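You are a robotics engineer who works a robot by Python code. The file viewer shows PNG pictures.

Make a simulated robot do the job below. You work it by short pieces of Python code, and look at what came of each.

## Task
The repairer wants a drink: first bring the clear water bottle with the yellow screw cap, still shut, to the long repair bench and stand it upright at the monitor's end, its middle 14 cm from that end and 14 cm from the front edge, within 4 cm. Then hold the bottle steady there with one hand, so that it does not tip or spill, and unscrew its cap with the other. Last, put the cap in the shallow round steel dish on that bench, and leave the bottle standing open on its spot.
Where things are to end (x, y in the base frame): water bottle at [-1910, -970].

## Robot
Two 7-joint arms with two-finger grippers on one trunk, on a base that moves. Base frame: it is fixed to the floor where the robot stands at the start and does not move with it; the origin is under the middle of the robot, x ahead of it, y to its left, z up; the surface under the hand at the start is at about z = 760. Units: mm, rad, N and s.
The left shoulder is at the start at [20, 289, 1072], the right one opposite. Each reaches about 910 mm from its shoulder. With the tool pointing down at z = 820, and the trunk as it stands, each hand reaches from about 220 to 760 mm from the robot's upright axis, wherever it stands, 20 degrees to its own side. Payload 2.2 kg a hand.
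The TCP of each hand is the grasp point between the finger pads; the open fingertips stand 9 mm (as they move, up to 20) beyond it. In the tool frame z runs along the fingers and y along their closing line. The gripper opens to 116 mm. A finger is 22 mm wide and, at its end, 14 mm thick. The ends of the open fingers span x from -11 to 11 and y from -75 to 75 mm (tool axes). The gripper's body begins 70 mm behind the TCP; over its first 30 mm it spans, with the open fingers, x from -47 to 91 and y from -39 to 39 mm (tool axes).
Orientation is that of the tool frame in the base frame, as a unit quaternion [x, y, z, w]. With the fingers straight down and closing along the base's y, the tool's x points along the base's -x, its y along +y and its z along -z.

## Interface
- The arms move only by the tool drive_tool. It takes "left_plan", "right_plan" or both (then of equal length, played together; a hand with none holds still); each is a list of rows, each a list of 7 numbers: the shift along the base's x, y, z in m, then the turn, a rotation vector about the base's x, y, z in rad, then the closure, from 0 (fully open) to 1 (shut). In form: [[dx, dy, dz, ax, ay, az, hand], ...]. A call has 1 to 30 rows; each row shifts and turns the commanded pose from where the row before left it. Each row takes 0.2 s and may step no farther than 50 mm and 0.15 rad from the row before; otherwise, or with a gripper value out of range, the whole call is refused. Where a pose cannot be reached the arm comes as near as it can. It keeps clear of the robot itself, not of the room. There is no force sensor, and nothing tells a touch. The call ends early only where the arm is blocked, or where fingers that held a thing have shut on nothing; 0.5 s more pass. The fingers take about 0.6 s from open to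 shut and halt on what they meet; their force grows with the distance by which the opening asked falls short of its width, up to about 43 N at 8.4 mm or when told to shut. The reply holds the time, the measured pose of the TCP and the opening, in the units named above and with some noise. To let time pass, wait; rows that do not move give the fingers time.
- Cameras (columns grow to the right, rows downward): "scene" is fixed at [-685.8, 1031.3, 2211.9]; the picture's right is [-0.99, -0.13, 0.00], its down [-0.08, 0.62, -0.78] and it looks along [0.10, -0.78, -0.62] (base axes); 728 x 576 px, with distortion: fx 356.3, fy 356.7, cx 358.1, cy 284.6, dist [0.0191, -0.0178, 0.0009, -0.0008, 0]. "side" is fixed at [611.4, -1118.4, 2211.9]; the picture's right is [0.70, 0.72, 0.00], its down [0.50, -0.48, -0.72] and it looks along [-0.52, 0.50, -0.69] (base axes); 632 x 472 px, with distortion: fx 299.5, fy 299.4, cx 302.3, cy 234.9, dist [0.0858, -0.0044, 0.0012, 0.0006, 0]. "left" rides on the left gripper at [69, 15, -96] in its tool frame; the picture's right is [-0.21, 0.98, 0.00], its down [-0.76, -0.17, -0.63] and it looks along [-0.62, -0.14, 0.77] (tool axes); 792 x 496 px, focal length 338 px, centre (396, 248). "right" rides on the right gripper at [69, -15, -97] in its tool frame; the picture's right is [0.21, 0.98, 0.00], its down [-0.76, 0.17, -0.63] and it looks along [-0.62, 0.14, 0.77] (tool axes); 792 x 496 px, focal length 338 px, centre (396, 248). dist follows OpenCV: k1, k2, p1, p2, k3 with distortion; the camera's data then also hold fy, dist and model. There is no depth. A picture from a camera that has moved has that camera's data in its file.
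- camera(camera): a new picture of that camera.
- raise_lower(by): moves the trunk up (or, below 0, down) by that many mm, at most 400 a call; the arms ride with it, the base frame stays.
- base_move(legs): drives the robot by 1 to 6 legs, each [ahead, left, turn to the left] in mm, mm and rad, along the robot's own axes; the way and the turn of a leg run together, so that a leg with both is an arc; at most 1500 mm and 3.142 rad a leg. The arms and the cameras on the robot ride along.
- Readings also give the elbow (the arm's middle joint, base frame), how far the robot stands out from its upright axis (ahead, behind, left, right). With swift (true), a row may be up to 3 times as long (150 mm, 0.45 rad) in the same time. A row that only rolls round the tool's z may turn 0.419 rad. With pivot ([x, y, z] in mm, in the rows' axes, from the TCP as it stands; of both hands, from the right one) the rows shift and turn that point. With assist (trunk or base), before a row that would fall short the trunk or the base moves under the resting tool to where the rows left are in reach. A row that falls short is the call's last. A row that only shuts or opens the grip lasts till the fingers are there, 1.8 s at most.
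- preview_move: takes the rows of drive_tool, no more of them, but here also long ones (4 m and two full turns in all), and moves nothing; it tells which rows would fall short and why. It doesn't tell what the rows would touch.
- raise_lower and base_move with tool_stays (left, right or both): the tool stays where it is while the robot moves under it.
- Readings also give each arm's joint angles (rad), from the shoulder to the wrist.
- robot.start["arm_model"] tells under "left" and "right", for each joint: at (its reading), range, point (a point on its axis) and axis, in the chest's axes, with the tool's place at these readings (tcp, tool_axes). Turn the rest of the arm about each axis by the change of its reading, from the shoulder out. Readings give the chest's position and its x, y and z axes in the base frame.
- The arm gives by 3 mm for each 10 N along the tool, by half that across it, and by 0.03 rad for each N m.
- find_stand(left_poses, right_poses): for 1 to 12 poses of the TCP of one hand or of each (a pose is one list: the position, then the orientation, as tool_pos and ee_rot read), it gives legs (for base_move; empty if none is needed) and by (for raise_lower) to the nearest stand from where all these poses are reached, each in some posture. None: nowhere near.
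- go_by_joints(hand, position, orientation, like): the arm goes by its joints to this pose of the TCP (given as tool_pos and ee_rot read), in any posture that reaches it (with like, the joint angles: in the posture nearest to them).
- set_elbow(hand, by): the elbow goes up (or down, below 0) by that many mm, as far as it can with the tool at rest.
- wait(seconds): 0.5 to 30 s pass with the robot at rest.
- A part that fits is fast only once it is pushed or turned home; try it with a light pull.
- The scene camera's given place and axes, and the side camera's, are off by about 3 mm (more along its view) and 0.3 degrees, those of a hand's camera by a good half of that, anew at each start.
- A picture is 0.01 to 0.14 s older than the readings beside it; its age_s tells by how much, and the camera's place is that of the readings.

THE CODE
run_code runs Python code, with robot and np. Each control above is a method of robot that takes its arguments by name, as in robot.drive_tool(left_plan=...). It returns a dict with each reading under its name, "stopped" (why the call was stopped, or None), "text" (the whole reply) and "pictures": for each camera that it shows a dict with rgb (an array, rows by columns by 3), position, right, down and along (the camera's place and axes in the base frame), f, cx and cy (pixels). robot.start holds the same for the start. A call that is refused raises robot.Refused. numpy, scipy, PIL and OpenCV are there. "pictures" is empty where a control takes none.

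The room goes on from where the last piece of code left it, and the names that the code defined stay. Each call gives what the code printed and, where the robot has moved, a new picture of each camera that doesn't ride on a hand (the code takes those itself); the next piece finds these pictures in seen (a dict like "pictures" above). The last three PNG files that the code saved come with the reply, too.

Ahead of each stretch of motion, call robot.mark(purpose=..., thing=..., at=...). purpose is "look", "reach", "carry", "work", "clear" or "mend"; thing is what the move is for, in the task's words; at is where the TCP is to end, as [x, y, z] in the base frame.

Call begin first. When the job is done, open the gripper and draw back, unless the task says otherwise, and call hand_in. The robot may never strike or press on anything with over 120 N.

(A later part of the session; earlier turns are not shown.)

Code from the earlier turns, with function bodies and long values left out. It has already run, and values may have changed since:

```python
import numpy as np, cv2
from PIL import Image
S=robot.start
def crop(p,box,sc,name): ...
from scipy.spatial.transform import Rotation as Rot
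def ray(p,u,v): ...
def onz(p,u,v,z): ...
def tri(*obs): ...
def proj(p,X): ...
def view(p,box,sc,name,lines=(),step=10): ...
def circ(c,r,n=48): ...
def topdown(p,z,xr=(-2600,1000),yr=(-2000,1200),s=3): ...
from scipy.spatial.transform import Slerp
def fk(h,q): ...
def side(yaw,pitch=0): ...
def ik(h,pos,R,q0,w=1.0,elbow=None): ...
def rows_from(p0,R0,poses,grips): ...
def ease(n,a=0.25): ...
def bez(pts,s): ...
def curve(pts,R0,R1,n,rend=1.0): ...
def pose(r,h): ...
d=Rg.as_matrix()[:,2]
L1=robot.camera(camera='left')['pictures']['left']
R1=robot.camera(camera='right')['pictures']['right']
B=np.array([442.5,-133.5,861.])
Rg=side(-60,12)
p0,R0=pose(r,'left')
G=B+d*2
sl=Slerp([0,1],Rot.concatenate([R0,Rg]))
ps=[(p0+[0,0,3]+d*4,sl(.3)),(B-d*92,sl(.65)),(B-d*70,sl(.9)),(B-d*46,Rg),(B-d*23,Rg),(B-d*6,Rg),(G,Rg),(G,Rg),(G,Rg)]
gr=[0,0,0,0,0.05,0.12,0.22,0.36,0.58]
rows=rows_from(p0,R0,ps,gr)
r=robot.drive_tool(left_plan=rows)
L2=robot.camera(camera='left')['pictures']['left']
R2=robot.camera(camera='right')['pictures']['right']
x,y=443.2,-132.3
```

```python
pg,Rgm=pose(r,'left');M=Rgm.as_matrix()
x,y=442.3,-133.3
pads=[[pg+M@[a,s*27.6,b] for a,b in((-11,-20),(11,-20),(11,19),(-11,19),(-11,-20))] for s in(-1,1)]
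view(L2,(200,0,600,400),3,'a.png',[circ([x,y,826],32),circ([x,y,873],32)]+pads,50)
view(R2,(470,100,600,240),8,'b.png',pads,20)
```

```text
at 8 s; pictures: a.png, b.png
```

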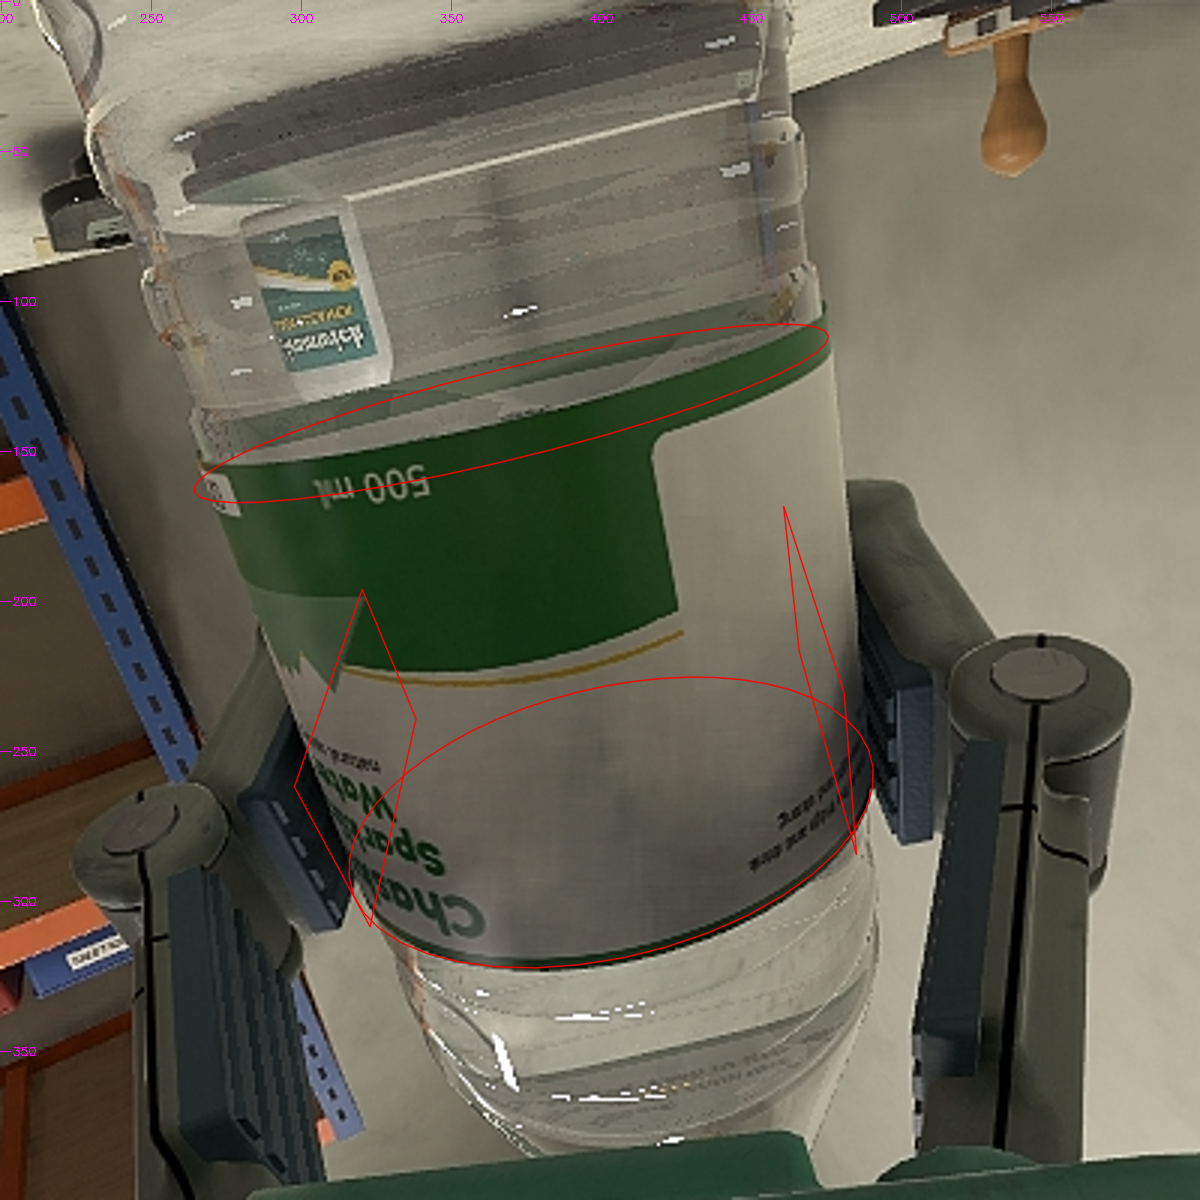

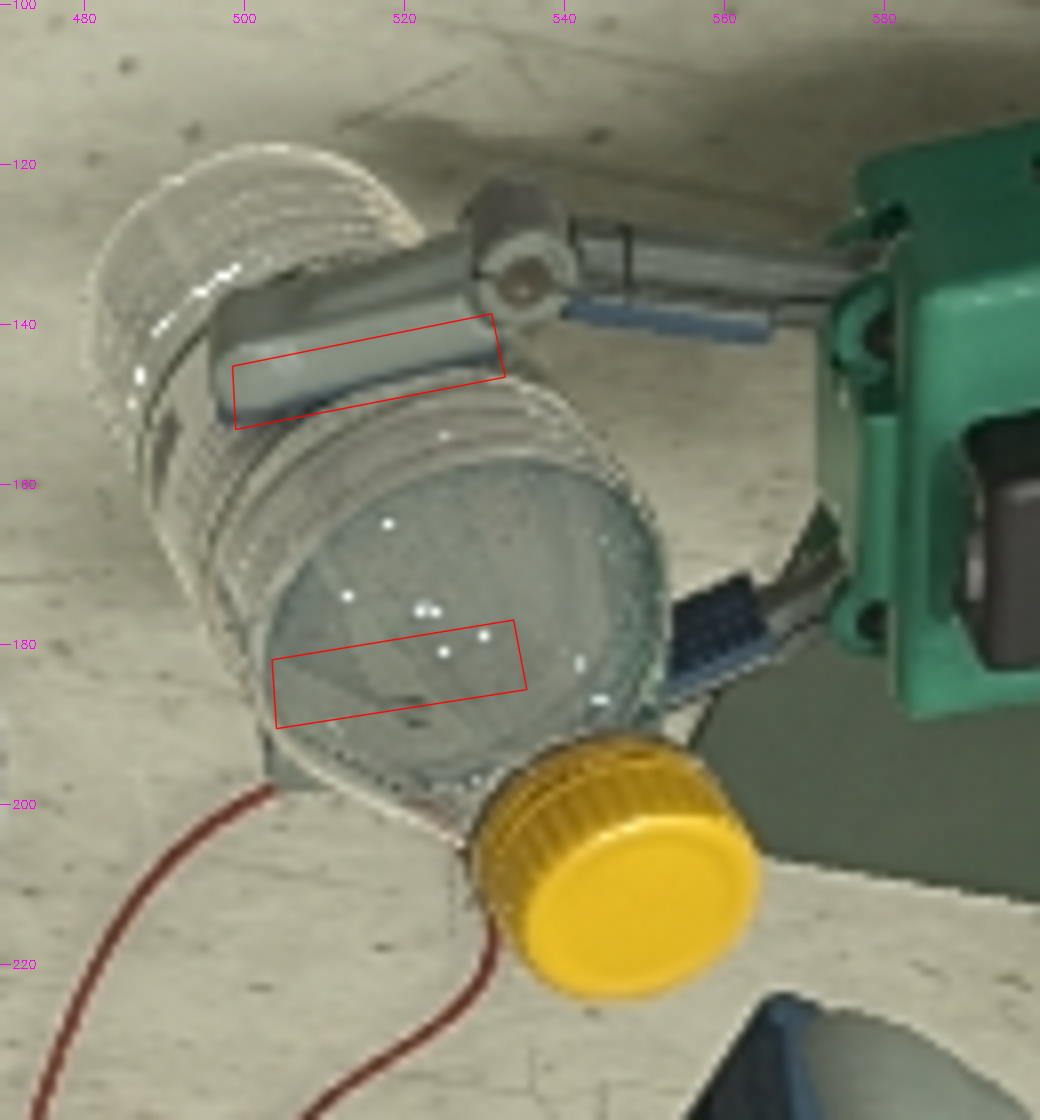

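```python
GL=0.58
robot.mark(purpose='carry',thing='clear water bottle with the yellow screw cap',at=[-1910,-970,855])
p0,R0=pose(r,'left')
ps=curve([p0,p0+[0,0,105]],R0,R0,6)
r=robot.drive_tool(left_plan=rows_from(p0,R0,ps,[GL]*6));print(r['text'])
L3=robot.camera(camera='left')['pictures']['left'];R3=robot.camera(camera='right')['pictures']['right']
view(L3,(0,0,792,496),1.5,'a.png',[],50)

from matplotlib.path import Path as MP
```

```text
time: 9.3
left_tool_pos: [442.8, -134.3, 965.1]
left_ee_rot: [0.389, 0.673, -0.314, 0.546]
left_width: 46.8
left_joint angles: [2.272, -0.087, 0.731, 2.091, -0.389, 0.897, -0.353]
left_elbow: [312.6, 234.8, 1288.0]
right_tool_pos: [355.6, -315.0, 1173.1]
right_ee_rot: [0.0, 1.0, 0.0, -0.002]
right_width: 114.6
right_joint angles: [2.965, 0.757, 0.71, 1.911, -0.679, -1.621, 0.744]
right_elbow: [91.2, -525.4, 1341.4]
left joints allow a turn about the tool's z of: [0.524, -6.109]
trunk travel left (down, up): [-215.0, 275.0]
robot x, y, heading: [0.2, 1.9, 0.001]
stands out: [484.0, 274.0, 349.0, 611.0]
chest position: [3.9, -3.7, 1070.7]
chest axes: [[1.0, 0.0, -0.0032], [0.0, 1.0, 0.0025], [0.0032, -0.0025, 1.0]]
stopped in row 6 (left hand): the held thing left the tool; the commanded pose is now the measured one
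Traceback (most recent call last):
  File "code13", line 10, in <module>
    from matplotlib.path import Path as MP
ModuleNotFoundError: No module named 'matplotlib'
at 9 s; pictures: scene, side, a.png
```

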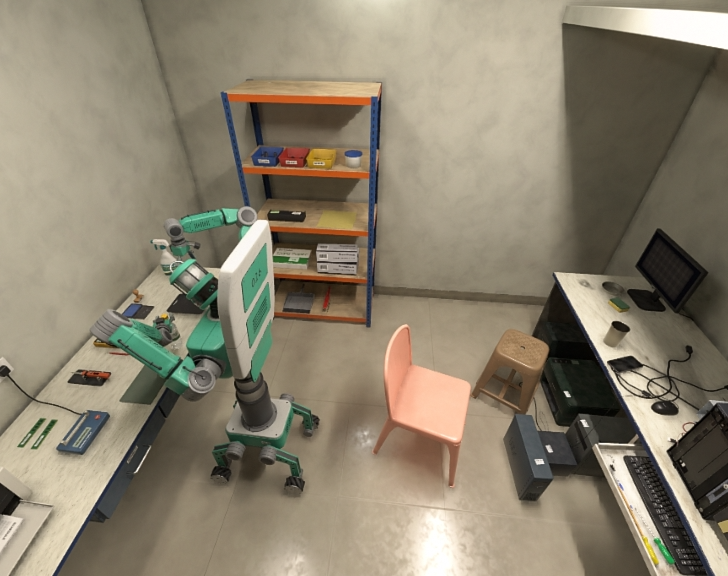

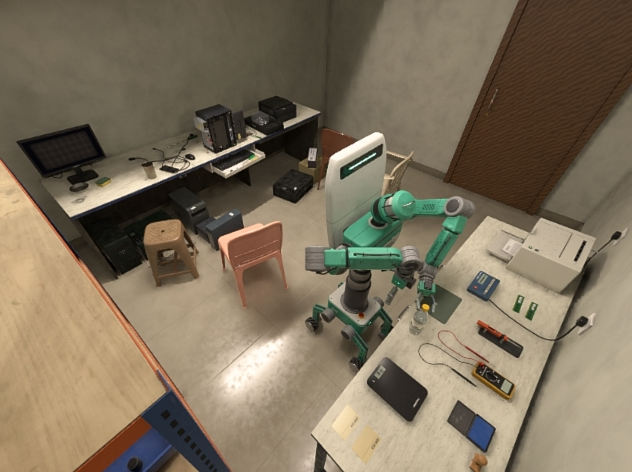

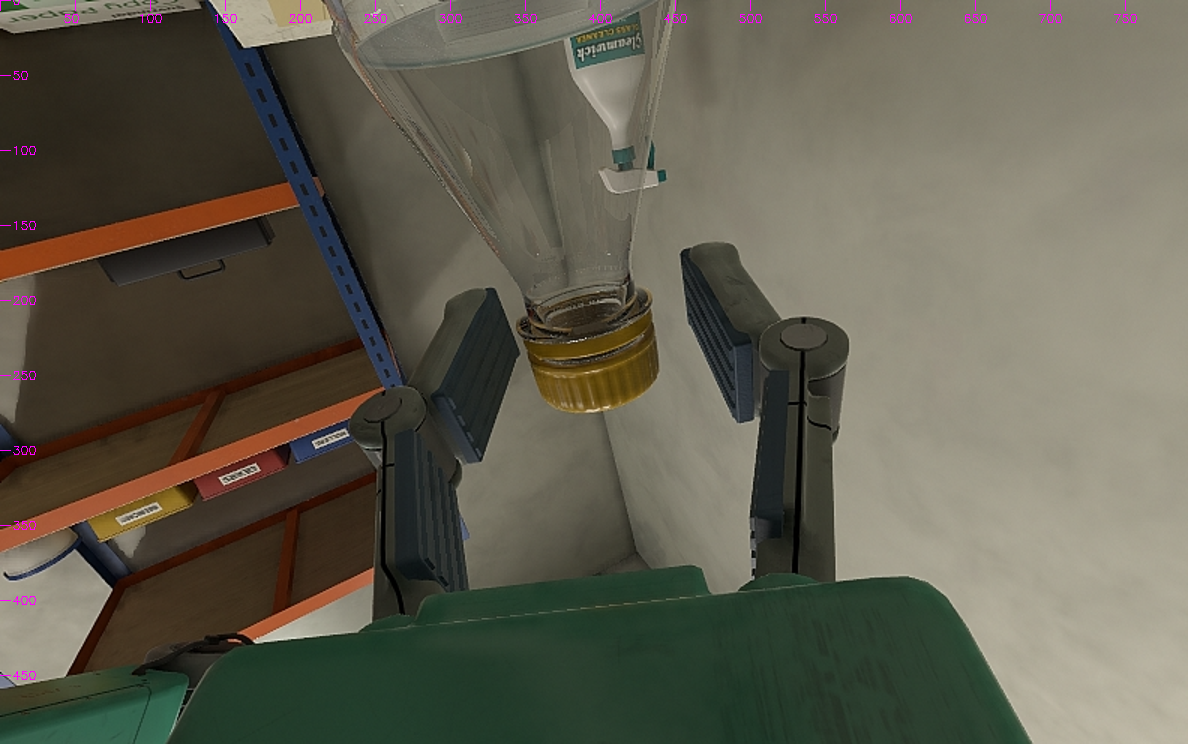

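```python
from scipy.optimize import minimize
def sdf(poly,X):
    poly=np.array(poly,float);D=np.full(len(X),1e9);ins=np.ones(len(X),bool)
    ar=sum(a[0]*b[1]-a[1]*b[0] for a,b in zip(poly,np.roll(poly,-1,0)))
    for a,b in zip(poly,np.roll(poly,-1,0)):
        e=b-a;w=X-a;t=np.clip(w@e/(e@e),0,1);D=np.minimum(D,np.linalg.norm(w-t[:,None]*e,axis=1))
        ins&=(e[0]*w[:,1]-e[1]*w[:,0])*ar>0
    return np.where(ins,-D,D)
LOW={'chair':[(-625,-70),(-728,-497),(-1228,-385),(-1112,75)],'stool':[(-1290,-585),(-1462,-905),(-1770,-735),(-1590,-425)],
 'bench0':[(335,1200),(350,-500),(380,-870),(1000,-870),(1000,1200)],'bench1':[(-1765,-1122),(-2500,-1135),(-2500,1000),(-1800,1000)]}
HIGH={'shelf':[(-508,-1168),(430,-1148),(430,-1630),(-500,-1630)],'wall':[(500,-1610),(-2600,-1665),(-2600,-1900),(500,-1900)]}
def rect(x0,x1,y0,y1,n=12):
    t=np.linspace(0,1,n);return np.r_[np.c_[x0+(x1-x0)*t,0*t+y0],np.c_[x0+(x1-x0)*t,0*t+y1],np.c_[0*t+x0,y0+(y1-y0)*t],np.c_[0*t+x1,y0+(y1-y0)*t]]
FB=rect(-275,275,-225,225,20)
FU=np.r_[rect(-70,430,150,360,16),rect(-274,0,-230,230),circ([91,-525,0],88,12)[:,:2],circ([355,-315,0],100,12)[:,:2],circ([443,-135,0],50,12)[:,:2]]
def R2d(a):return np.array([[np.cos(a),-np.sin(a)],[np.sin(a),np.cos(a)]])
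def leg(a,b):
    th=b[2]-a[2];v=R2d(-(a[2]+th/2))@(np.array(b[:2])-np.array(a[:2]))/np.sinc(th/2/np.pi);return [float(v[0]),float(v[1]),float(th)]
def along(a,l,n=14):
    return [np.r_[np.array(a[:2])+R2d(a[2]+l[2]*s/2)@np.array(l[:2])*s*np.sinc(l[2]*s/2/np.pi),a[2]+l[2]*s] for s in np.linspace(0,1,n)]
def clear(Q):
    XB=np.concatenate([FB@R2d(q[2]).T+q[:2] for q in Q]);XU=np.concatenate([FU@R2d(q[2]).T+q[:2] for q in Q])
    o={k:sdf(v,XB).min() for k,v in LOW.items()}
    o.update({k:sdf(v,np.r_[XB,XU]).min() for k,v in HIGH.items()});return o
def report(W):
    for a,b in zip(W,W[1:]):
        l=leg(a,b);print(np.round(b,2),np.round(l,2),{k:int(v) for k,v in clear(along(a,l,40)).items() if v<250})
A0=np.array(r['robot x, y, heading']);E=np.array([-1415,-1200,-np.pi])
def cost(x):
    W=[A0]+[w*[100,100,.3] for w in x.reshape(-1,3)]+[E];c=0
    for a,b in zip(W,W[1:]):
        l=leg(a,b);c+=sum(max(0,85-v)**2 for v in clear(along(a,l)).values())/5+np.linalg.norm([l[0],l[1],l[2]*400])*.5
    return c
for W0 in ([[-230,-520,-2.2],[-1000,-1080,-2.8]],[[-100,-150,-.8],[-330,-640,-2.5],[-1000,-1080,-2.8]]):
    s=minimize(cost,(np.array(W0)/[100,100,.3]).ravel(),method='Nelder-Mead',options=dict(maxfev=500))
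    W=[A0]+[w*[100,100,.3] for w in s.x.reshape(-1,3)]+[E];print(s.fun);report(W)
```

```text
3949.4951850941197
[-337.38 -178.28   -1.81] [ -77.64 -433.34   -1.81] {'chair': 79, 'bench0': 38}
[-1043.03 -1073.18    -2.83] [ 1.18706e+03  9.58200e+01 -1.02000e+00] {'chair': 26, 'stool': 95, 'shelf': -19, 'wall': 95}
[-1415.   -1200.      -3.14] [ 3.8868e+02  6.7960e+01 -3.1000e-01] {'stool': 54, 'bench1': 75, 'shelf': 204, 'wall': 73}
2131.160934254797
[-158.16 -134.22   -0.6 ] [-112.79 -179.51   -0.6 ] {'chair': 131, 'bench0': 67}
[-269.24 -544.01   -2.6 ] [ 491.15 -116.76   -2.  ] {'chair': 103, 'bench0': 116, 'shelf': 83}
[-1025.75  -999.76    -2.61] [ 8.8316e+02  6.3700e+00 -1.0000e-02] {'chair': 51, 'stool': 94, 'shelf': 50, 'wall': 112}
[-1415.   -1200.      -3.14] [433.29  91.95  -0.53] {'chair': 203, 'stool': 55, 'bench1': 75, 'shelf': 197, 'wall': 59}
at 9 s; pictures: none, as the robot has not moved
```

```python
R3=robot.camera(camera='right')['pictures']['right'];rr=robot.camera(camera='left');L3=rr['pictures']['left'];print(rr['text'])
x,y=443.2,-132.3
view(R3,(440,70,700,270),5,'b.png',[circ([x,y,975],15),circ([x,y,762],31)],20)
pg,Rgm=pose(r,'left');M=Rgm.as_matrix()
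pads=[[pg+M@[a,s*23.4,b] for a,b in((-11,-20),(11,-20),(11,0),(-11,0),(11,0),(11,19),(-11,19),(-11,-20))] for s in(-1,1)]
x,y=442.3,-133.3
view(L3,(200,0,600,400),3,'a.png',[circ([x,y,976],15),circ([x,y,956],17),circ([x,y,903],30)]+pads,50)
```

```text
taken
at 9 s; pictures: b.png, a.png
```

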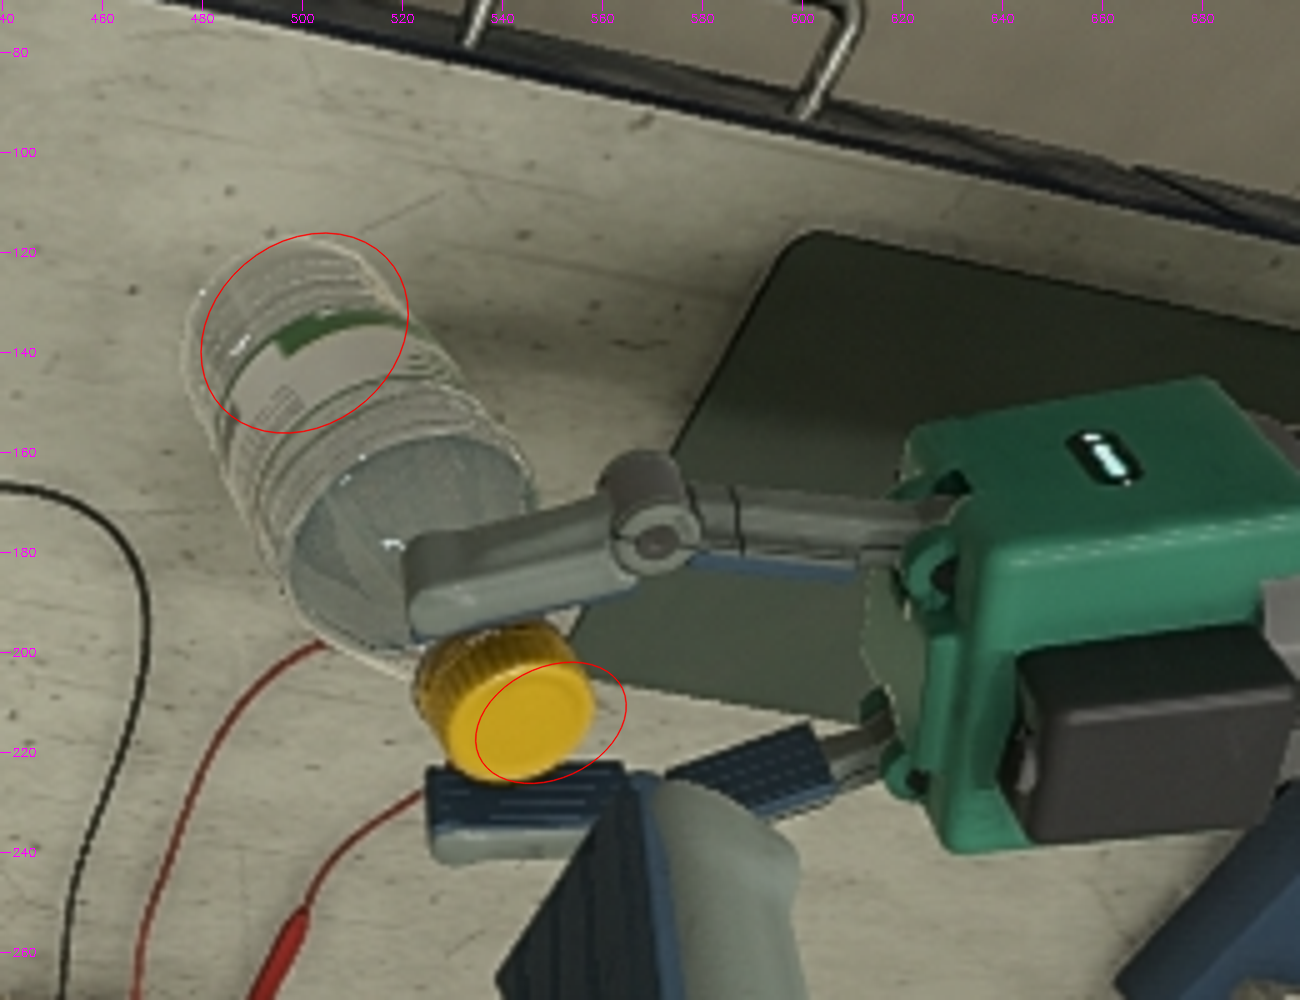

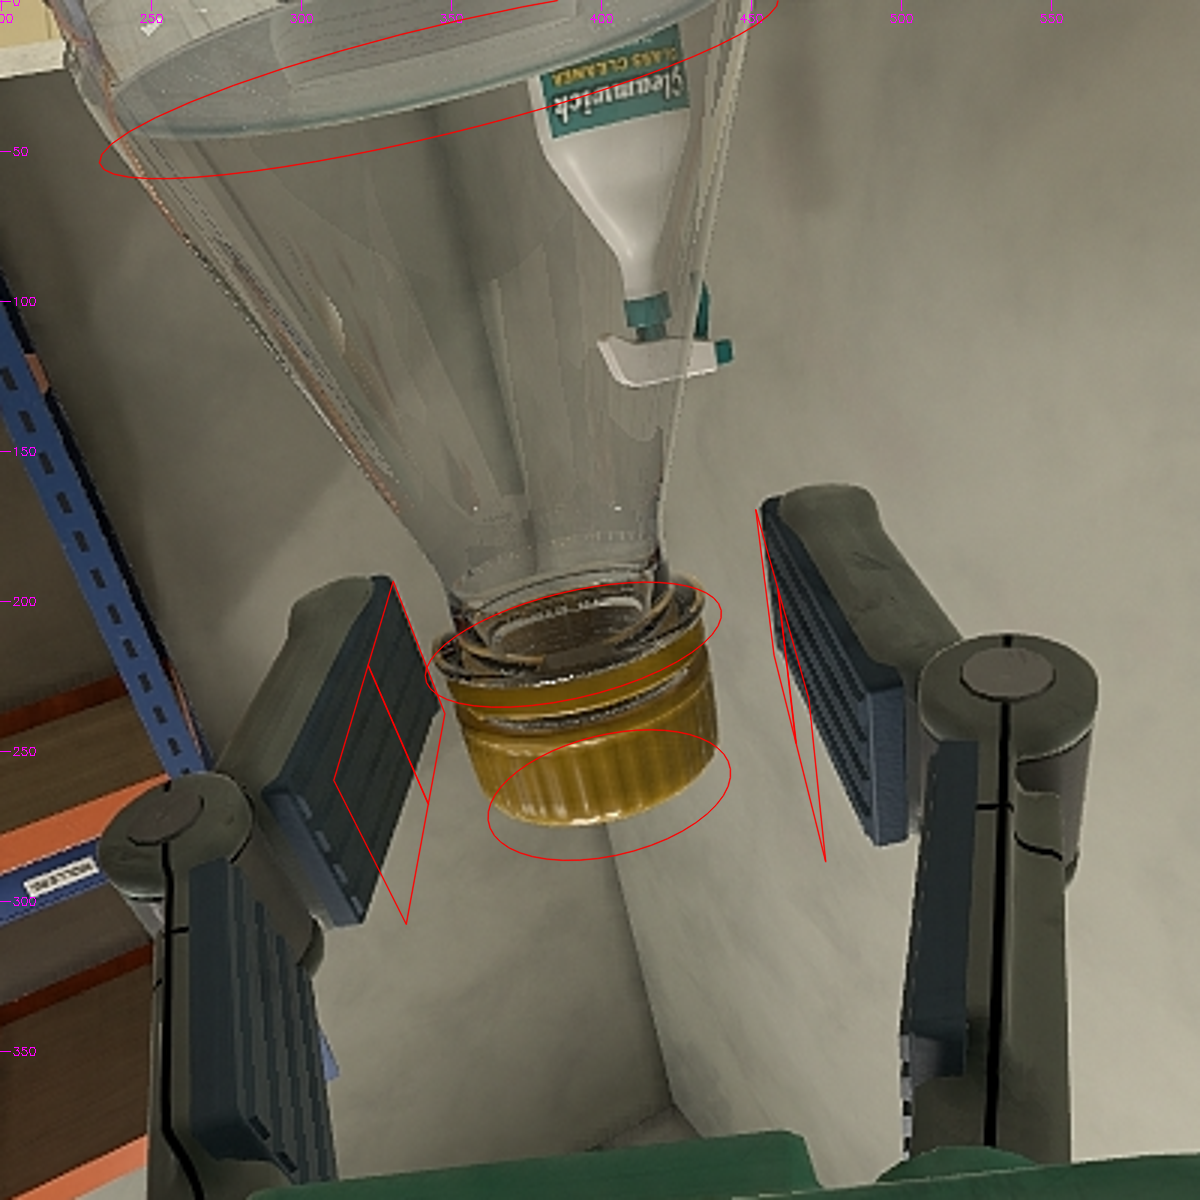

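```python
def intool(p,pg,M,u,v,xp):
    o,dd=ray(p,u,v);o=M.T@(o-pg);dd=M.T@dd;return (o+dd*(xp-o[0])/dd[0]).round(1)
f=lambda a,b:(200+(a+.5)/3-.5,(b+.5)/3-.5)
print('free 46.8')
for n,(a,b),xp in [('L tip',(392,580),11),('L base',(288,790),11),('L base-',(362,920),-11),('R tip',(762,505),11),('R base',(868,695),11),('R base-',(874,843),-11),('L prox top',(232,872),10),('L prox bot',(232,1130),10),('R prox top',(932,752),10),('R prox bot',(925,1030),10)]:
    print(n,intool(L3,pg,M,*f(a,b),xp))
pg2=np.array([443.3,-135.2,862.1]);M2=Rot.from_quat([0.388,0.672,-0.313,0.547]).as_matrix()
print('held 55.2')
for n,(a,b),xp in [('L base',(256,800),11),('L base-',(342,928),-11),('R base',(897,690),11),('R base-',(900,843),-11)]:
    print(n,intool(L2,pg2,M2,*f(a,b),xp))
c=onz(R3,440+521/5-.4,70+719/5-.4,975);print(c)
x,y=c[:2]+[-.7,-1]
view(L3,(200,0,600,400),3,'a.png',[circ([x,y,975],14.5),circ([x,y,955],17),circ([x,y,902],29)],50)
view(R3,(440,70,700,270),5,'b.png',[circ([x,y,975],15),circ([x,y,762],31),circ([x,y,902],29)],20)
```

```text
free 46.8
L tip [ 11.  -23.5  19.2]
L base [ 11.  -28.1 -20.4]
L base- [-11.  -28.9 -18.4]
R tip [11.  24.3 19.7]
R base [ 11.   28.7 -21. ]
R base- [-11.   28.9 -18.4]
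L prox top [ 10.  -31.7 -29.9]
L prox bot [ 10.  -23.8 -56.9]
R prox top [ 10.   32.3 -28.9]
R prox bot [ 10.   25.  -55.8]
held 55.2
L base [ 11.  -31.4 -21.2]
L base- [-11.  -31.  -19.7]
R base [ 11.   32.3 -21. ]
R base- [-11.   32.4 -19.3]
[ 443.36424918 -138.74793604  975.        ]
at 9 s; pictures: a.png, b.png
```

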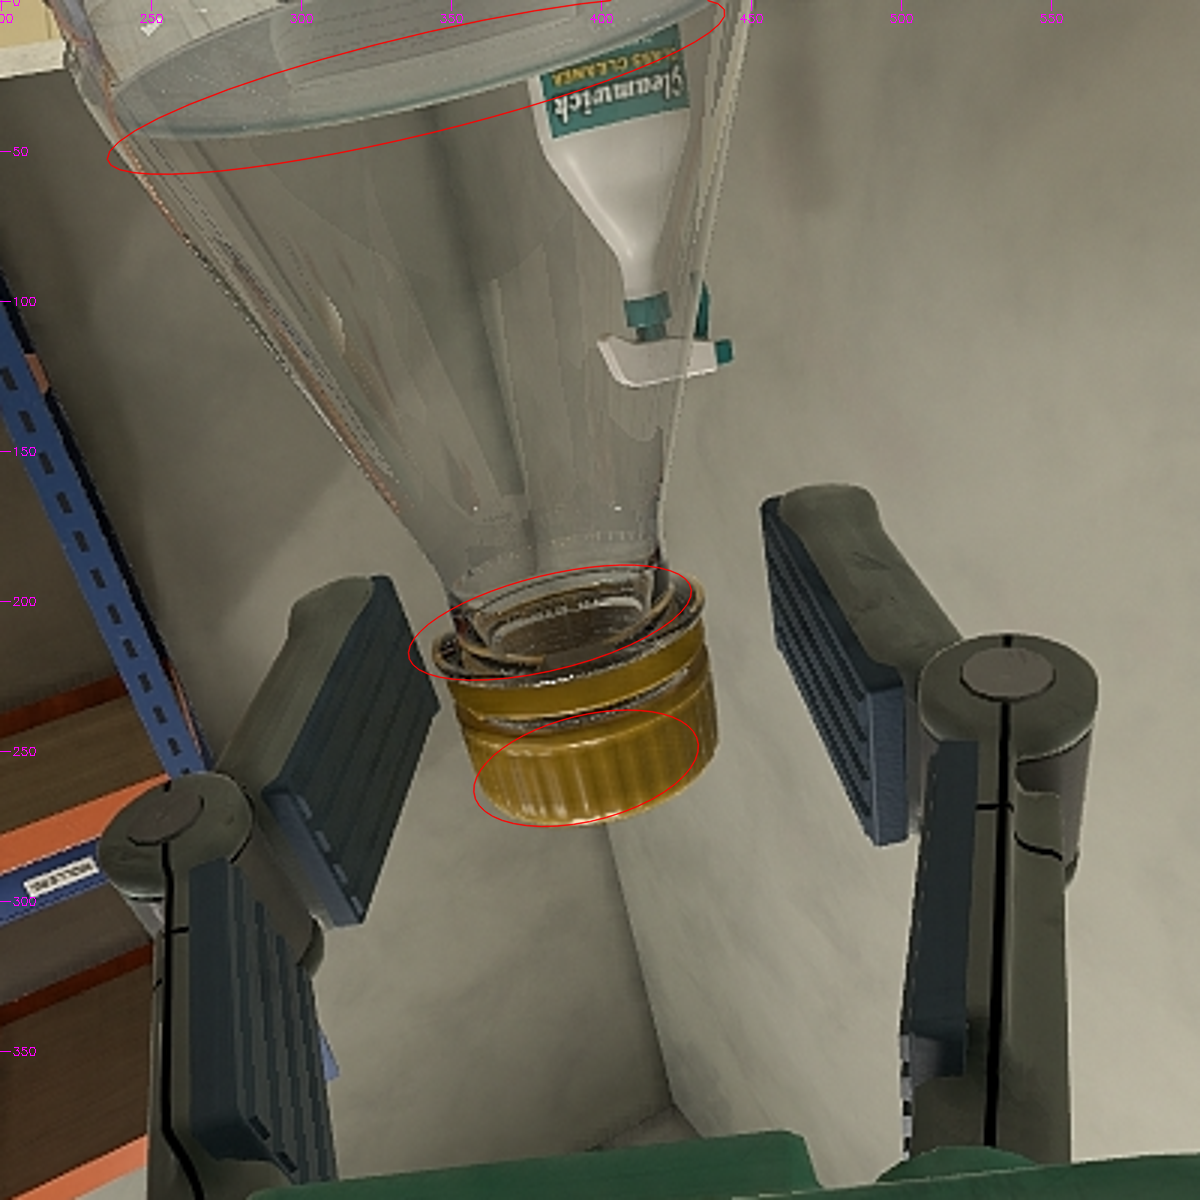

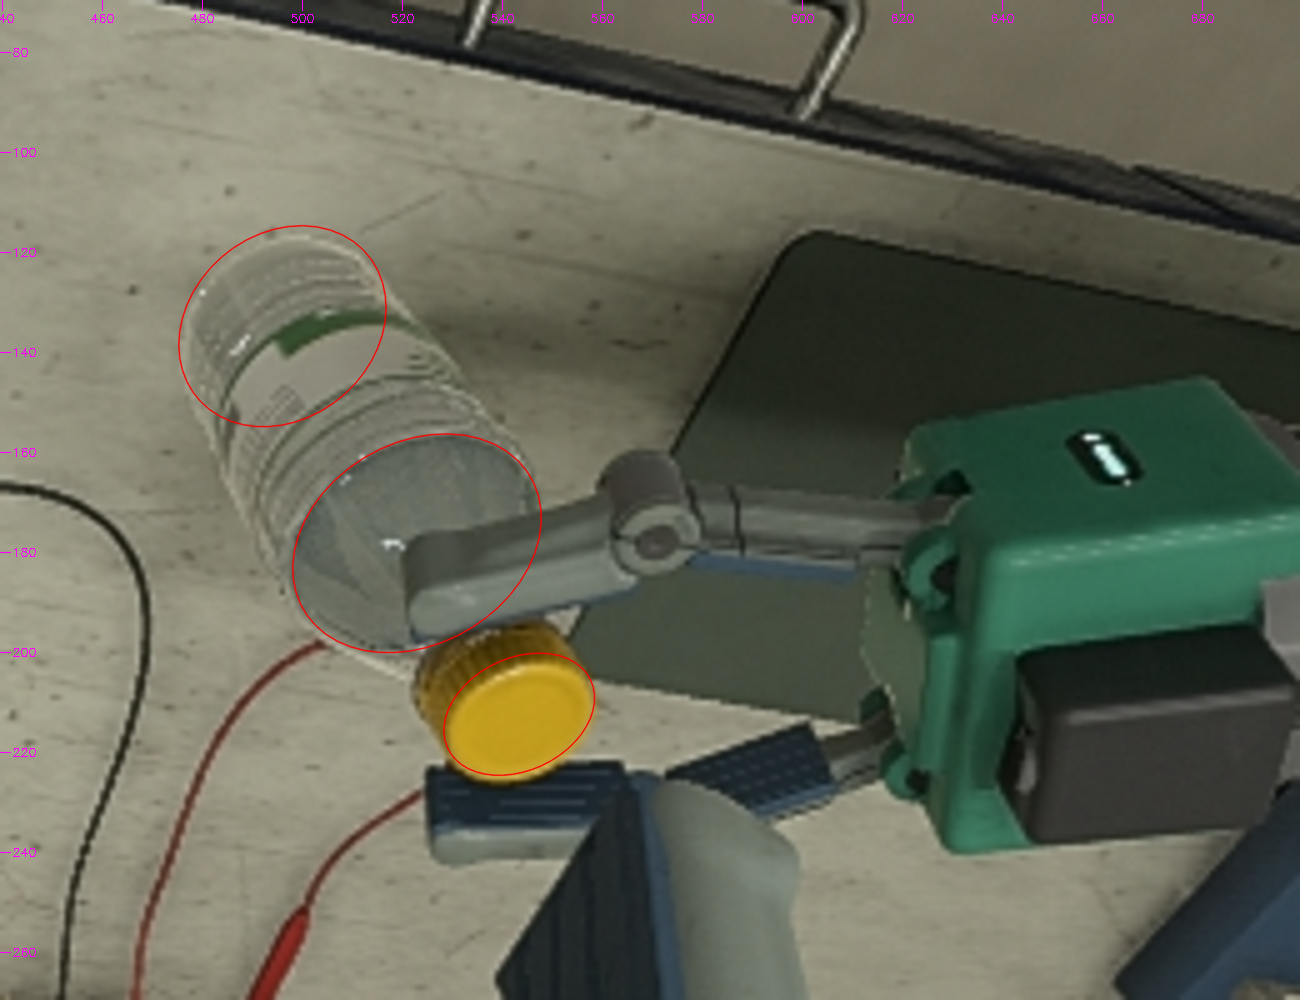

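```python
B=np.array([444.7,-138,857.]);G=B+d*7
robot.mark(purpose='mend',thing='clear water bottle with the yellow screw cap',at=G.tolist())
p0,R0=pose(r,'left')
ps=[(p0,R0)]+curve([p0,G],R0,Rg,6)+[(G,Rg),(G,Rg)]
gr=[0.2]*8+[1.0]
r=robot.drive_tool(left_plan=rows_from(p0,R0,ps,gr));print(r['text'])
L4=robot.camera(camera='left')['pictures']['left'];R4=robot.camera(camera='right')['pictures']['right']
x,y=B[:2]
view(L4,(200,0,600,400),3,'a.png',[circ([x,y,825],32),circ([x,y,873],32)],50)
x,y=443.4,-138.7
view(R4,(440,70,700,250),5,'b.png',[circ([x,y,975],15),circ([x,y,762],31)],20)
```

```text
time: 13.3
left_tool_pos: [447.4, -143.1, 857.3]
left_ee_rot: [0.388, 0.675, -0.315, 0.543]
left_width: 54.0
left_joint angles: [2.004, -0.194, 0.62, 1.95, -0.478, 1.025, -0.384]
left_elbow: [352.1, 201.0, 1197.3]
right_tool_pos: [355.2, -315.0, 1173.3]
right_ee_rot: [0.0, 1.0, 0.0, -0.002]
right_width: 114.6
right_joint angles: [2.965, 0.756, 0.71, 1.911, -0.679, -1.621, 0.744]
right_elbow: [91.2, -525.4, 1341.4]
left joints allow a turn about the tool's z of: [0.349, -6.283]
trunk travel left (down, up): [-215.0, 275.0]
robot x, y, heading: [0.2, 1.9, 0.001]
stands out: [493.0, 275.0, 353.0, 611.0]
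chest position: [2.3, -3.5, 1069.5]
chest axes: [[1.0, 0.0, -0.0029], [0.0, 1.0, 0.0026], [0.0029, -0.0026, 1.0]]
at 13 s; pictures: scene, side, a.png, b.png
```

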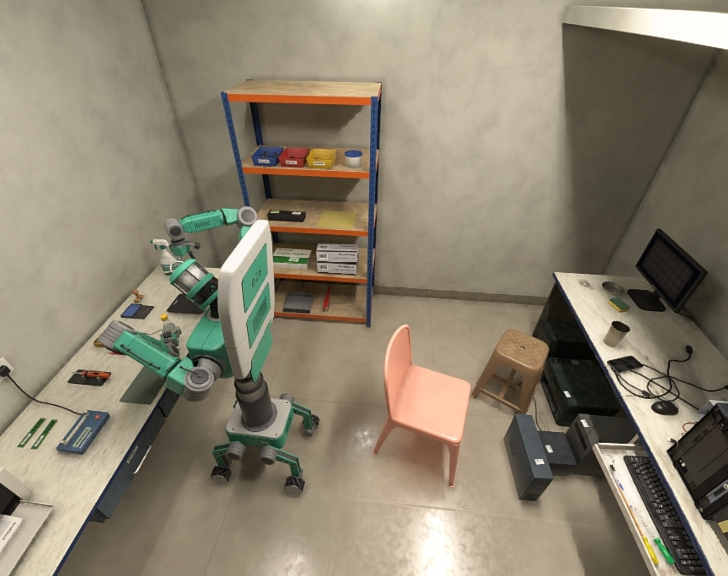

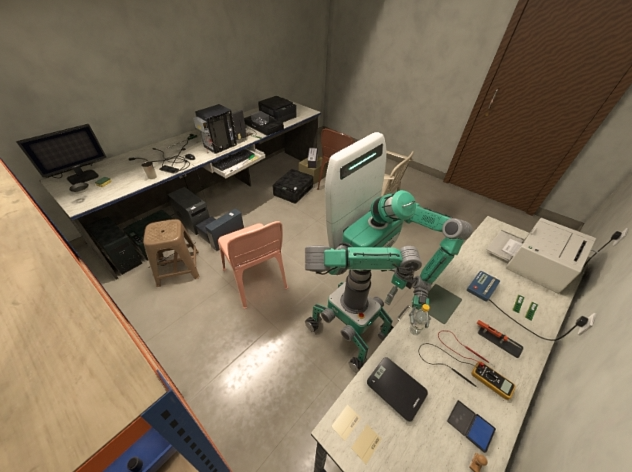

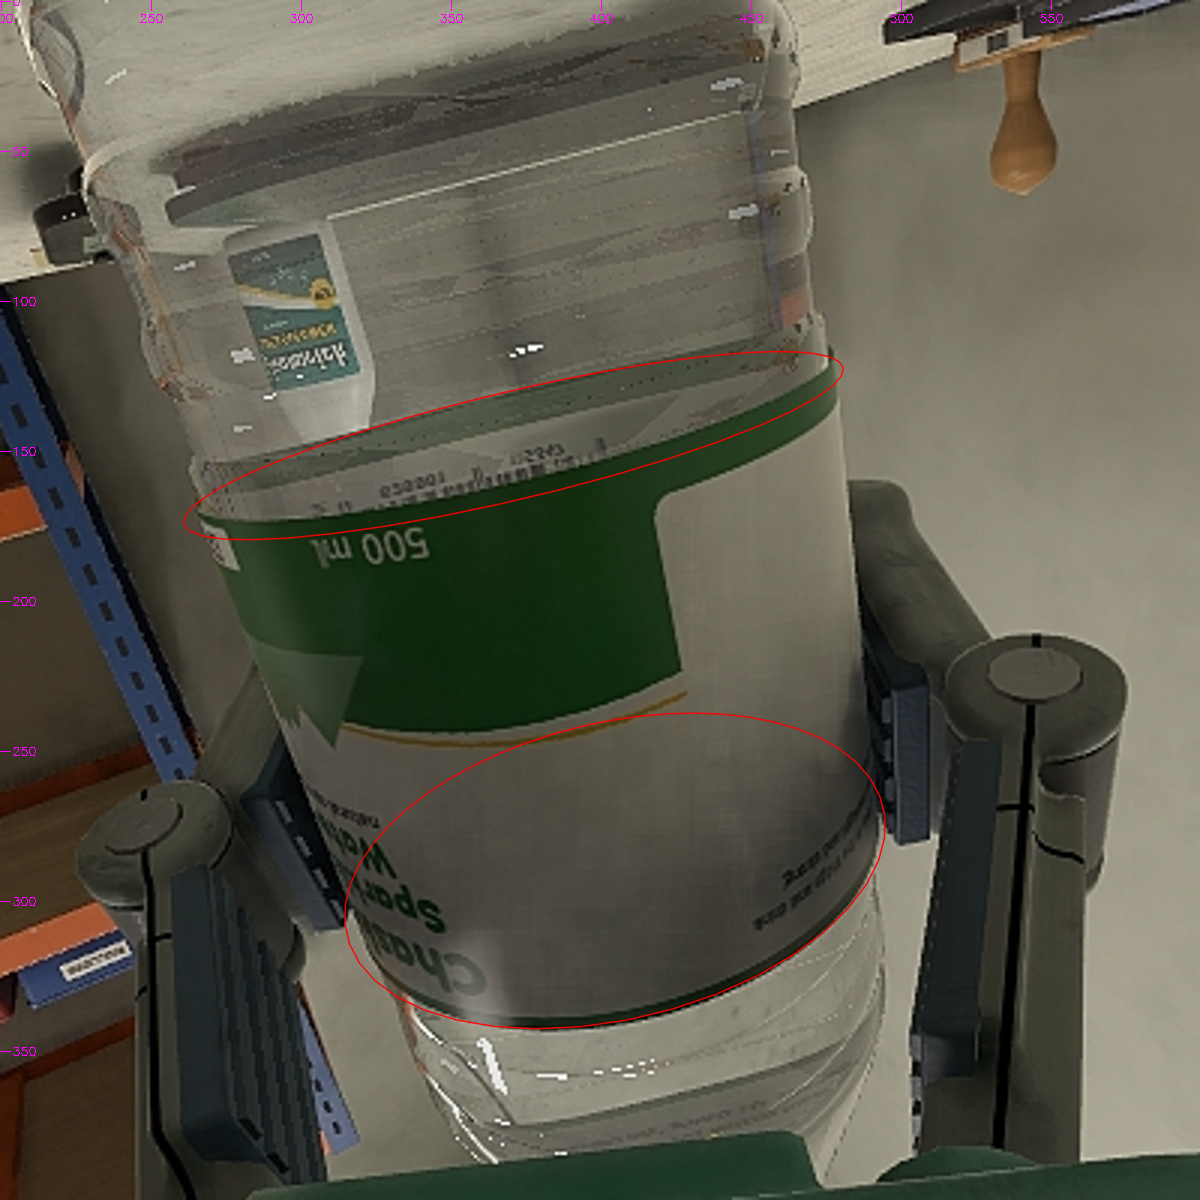

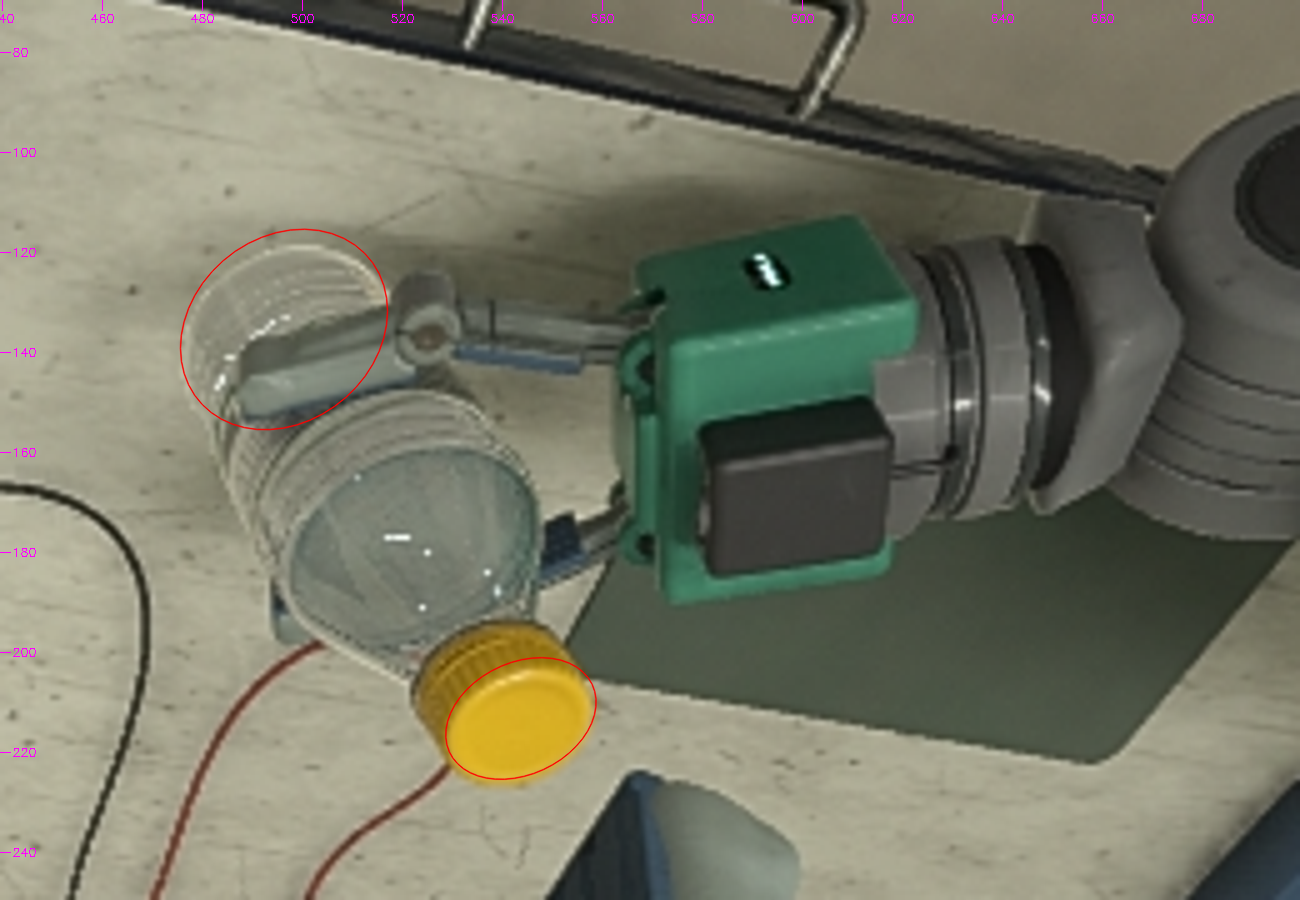

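```python
GL=1.0
gpos,gR=pose(r,'left')
robot.mark(purpose='carry',thing='clear water bottle with the yellow screw cap',at=[-1910,-970,855])
r=robot.drive_tool(left_plan=[[0,0,z/1000,0,0,0,1.0] for z in(2,4,6,5,3)]);print(r['text'])
L5=robot.camera(camera='left')['pictures']['left'];R5=robot.camera(camera='right')['pictures']['right']
Image.fromarray(np.hstack([L4['rgb'][:400,200:600],L5['rgb'][:400,200:600]])).resize((1600,800),Image.BICUBIC).save('a.png')
view(R5,(440,70,700,250),5,'b.png',[circ([x,y,995],15),circ([x,y,782],31)],20)
```

```text
time: 14.7
left_tool_pos: [447.7, -143.4, 875.8]
left_ee_rot: [0.389, 0.674, -0.316, 0.543]
left_width: 54.0
left_joint angles: [2.054, -0.18, 0.642, 1.977, -0.459, 1.005, -0.379]
left_elbow: [346.1, 204.2, 1215.4]
right_tool_pos: [355.8, -315.0, 1173.1]
right_ee_rot: [0.0, 1.0, 0.0, -0.002]
right_width: 114.6
right_joint angles: [2.967, 0.756, 0.712, 1.911, -0.679, -1.623, 0.745]
right_elbow: [91.2, -525.4, 1341.4]
left joints allow a turn about the tool's z of: [0.349, -6.283]
trunk travel left (down, up): [-215.0, 275.0]
robot x, y, heading: [0.2, 1.9, 0.001]
stands out: [493.0, 274.0, 352.0, 611.0]
chest position: [4.3, -2.6, 1069.8]
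chest axes: [[1.0, 0.0, -0.0037], [0.0, 1.0, 0.0028], [0.0037, -0.0028, 1.0]]
at 15 s; pictures: scene, side, a.png, b.png
```

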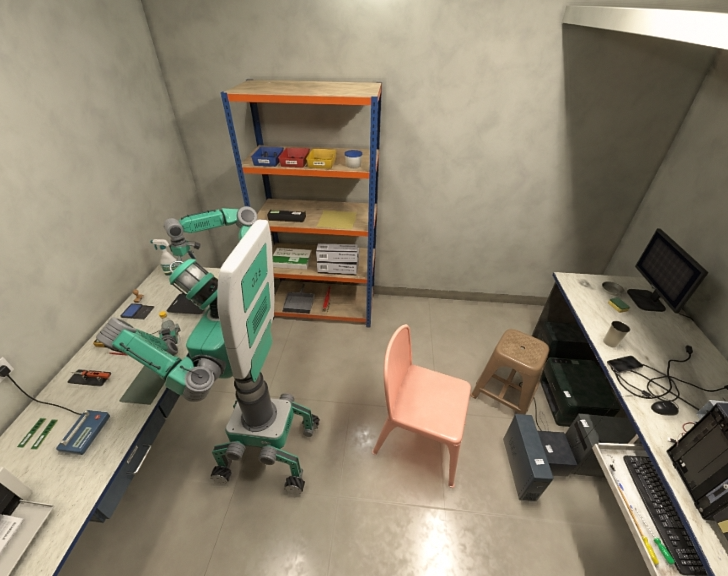

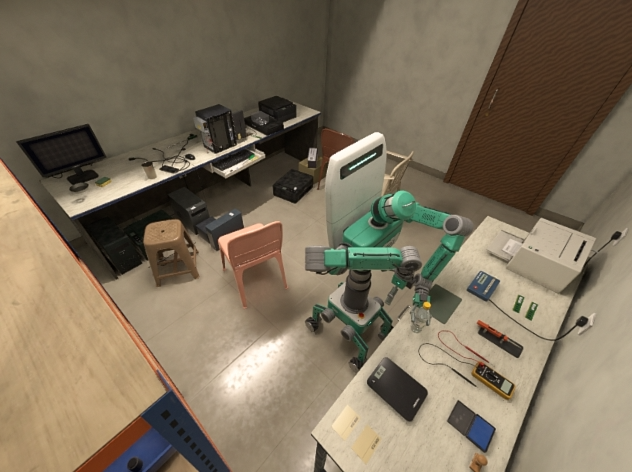

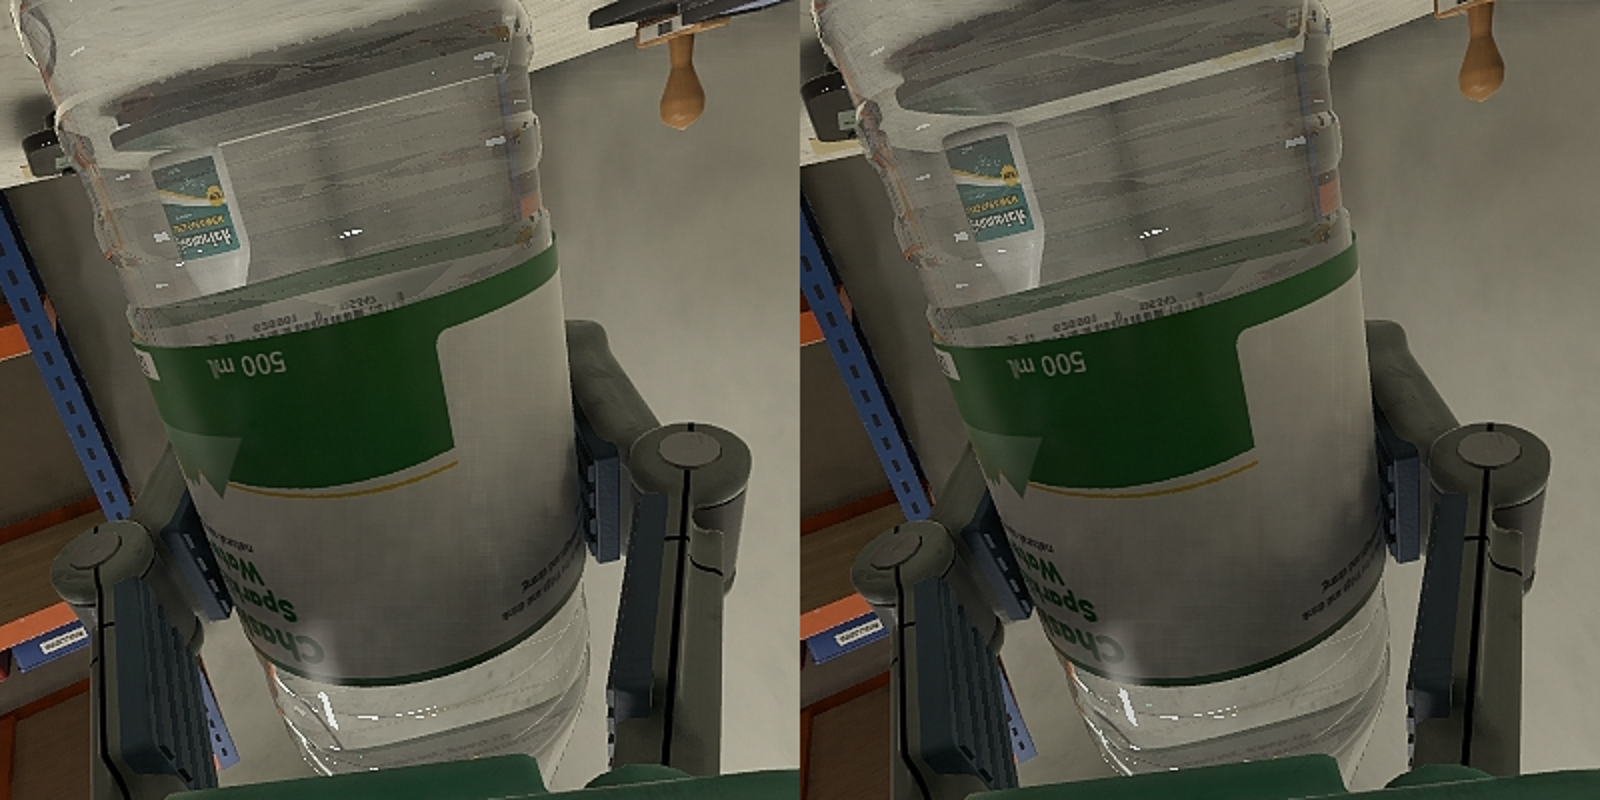

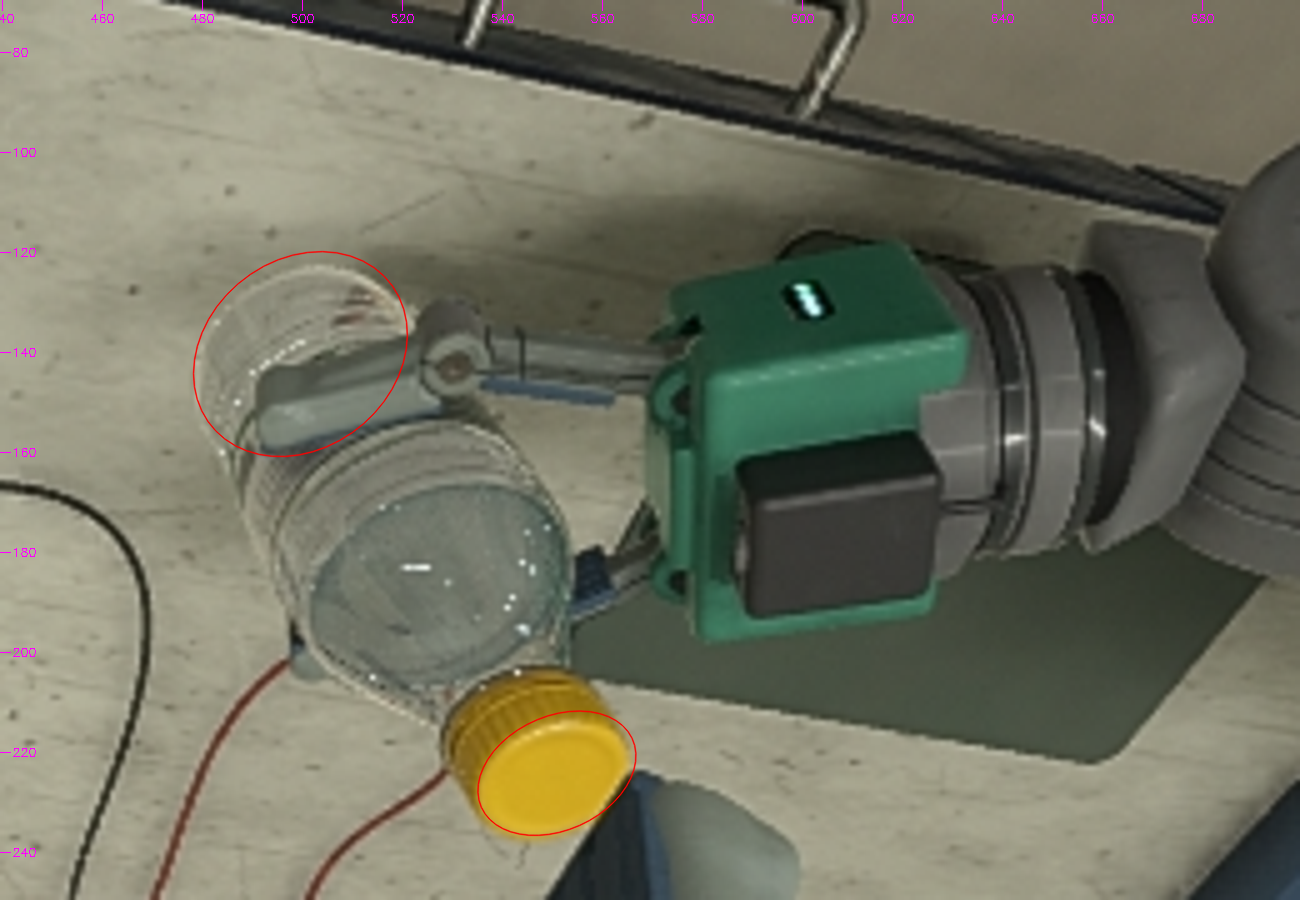

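```python
def slip(La,Lb):
    a=cv2.cvtColor(La['rgb'],cv2.COLOR_RGB2GRAY);b=cv2.cvtColor(Lb['rgb'],cv2.COLOR_RGB2GRAY)
    m=cv2.matchTemplate(b[130:300,260:490],a[170:260,300:450],cv2.TM_CCOEFF_NORMED);_,v,_,l=cv2.minMaxLoc(m);return l[0]-40,l[1]-40,round(v,2)
r=robot.drive_tool(left_plan=[[0,0,z/1000,0,0,0,1.0] for z in(8,16,18,14,6)])
L6=robot.camera(camera='left')['pictures']['left'];s_=slip(L4,L6);print(s_,r['left_width'],r['stopped'])
if abs(s_[0])+abs(s_[1])<=2 and not r['stopped']:
    l=leg(np.array(r['robot x, y, heading']),[-160,-150,-0.65]);print(l)
    r=robot.base_move(legs=[l]);print(r['text'])
    L6=robot.camera(camera='left')['pictures']['left'];print(slip(L4,L6))
```

```text
(0, 0, 0.99) 54.0 None
[-105.25702611184983, -198.5370493407898, -0.651]
time: 18.7
left_tool_pos: [107.0, -537.5, 939.9]
left_ee_rot: [0.585, 0.514, -0.473, 0.413]
left_width: 54.0
left_joint angles: [2.208, -0.131, 0.71, 2.04, -0.403, 0.918, -0.353]
left_elbow: [230.8, -171.2, 1266.4]
right_tool_pos: [-70.6, -618.2, 1172.6]
right_ee_rot: [0.321, 0.947, 0.003, -0.001]
right_width: 114.6
right_joint angles: [2.967, 0.757, 0.71, 1.911, -0.679, -1.623, 0.744]
right_elbow: [-407.2, -621.9, 1340.5]
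trunk travel left (down, up): [-215.0, 275.0]
robot x, y, heading: [-161.9, -153.4, -0.652]
stands out: [492.0, 309.0, 350.0, 612.0]
chest position: [-158.9, -155.3, 1070.7]
chest axes: [[0.7945, -0.6072, -0.0037], [0.6072, 0.7945, 0.0031], [0.0011, -0.0047, 1.0]]
(0, 0, 0.98)
at 19 s; pictures: scene, side
```

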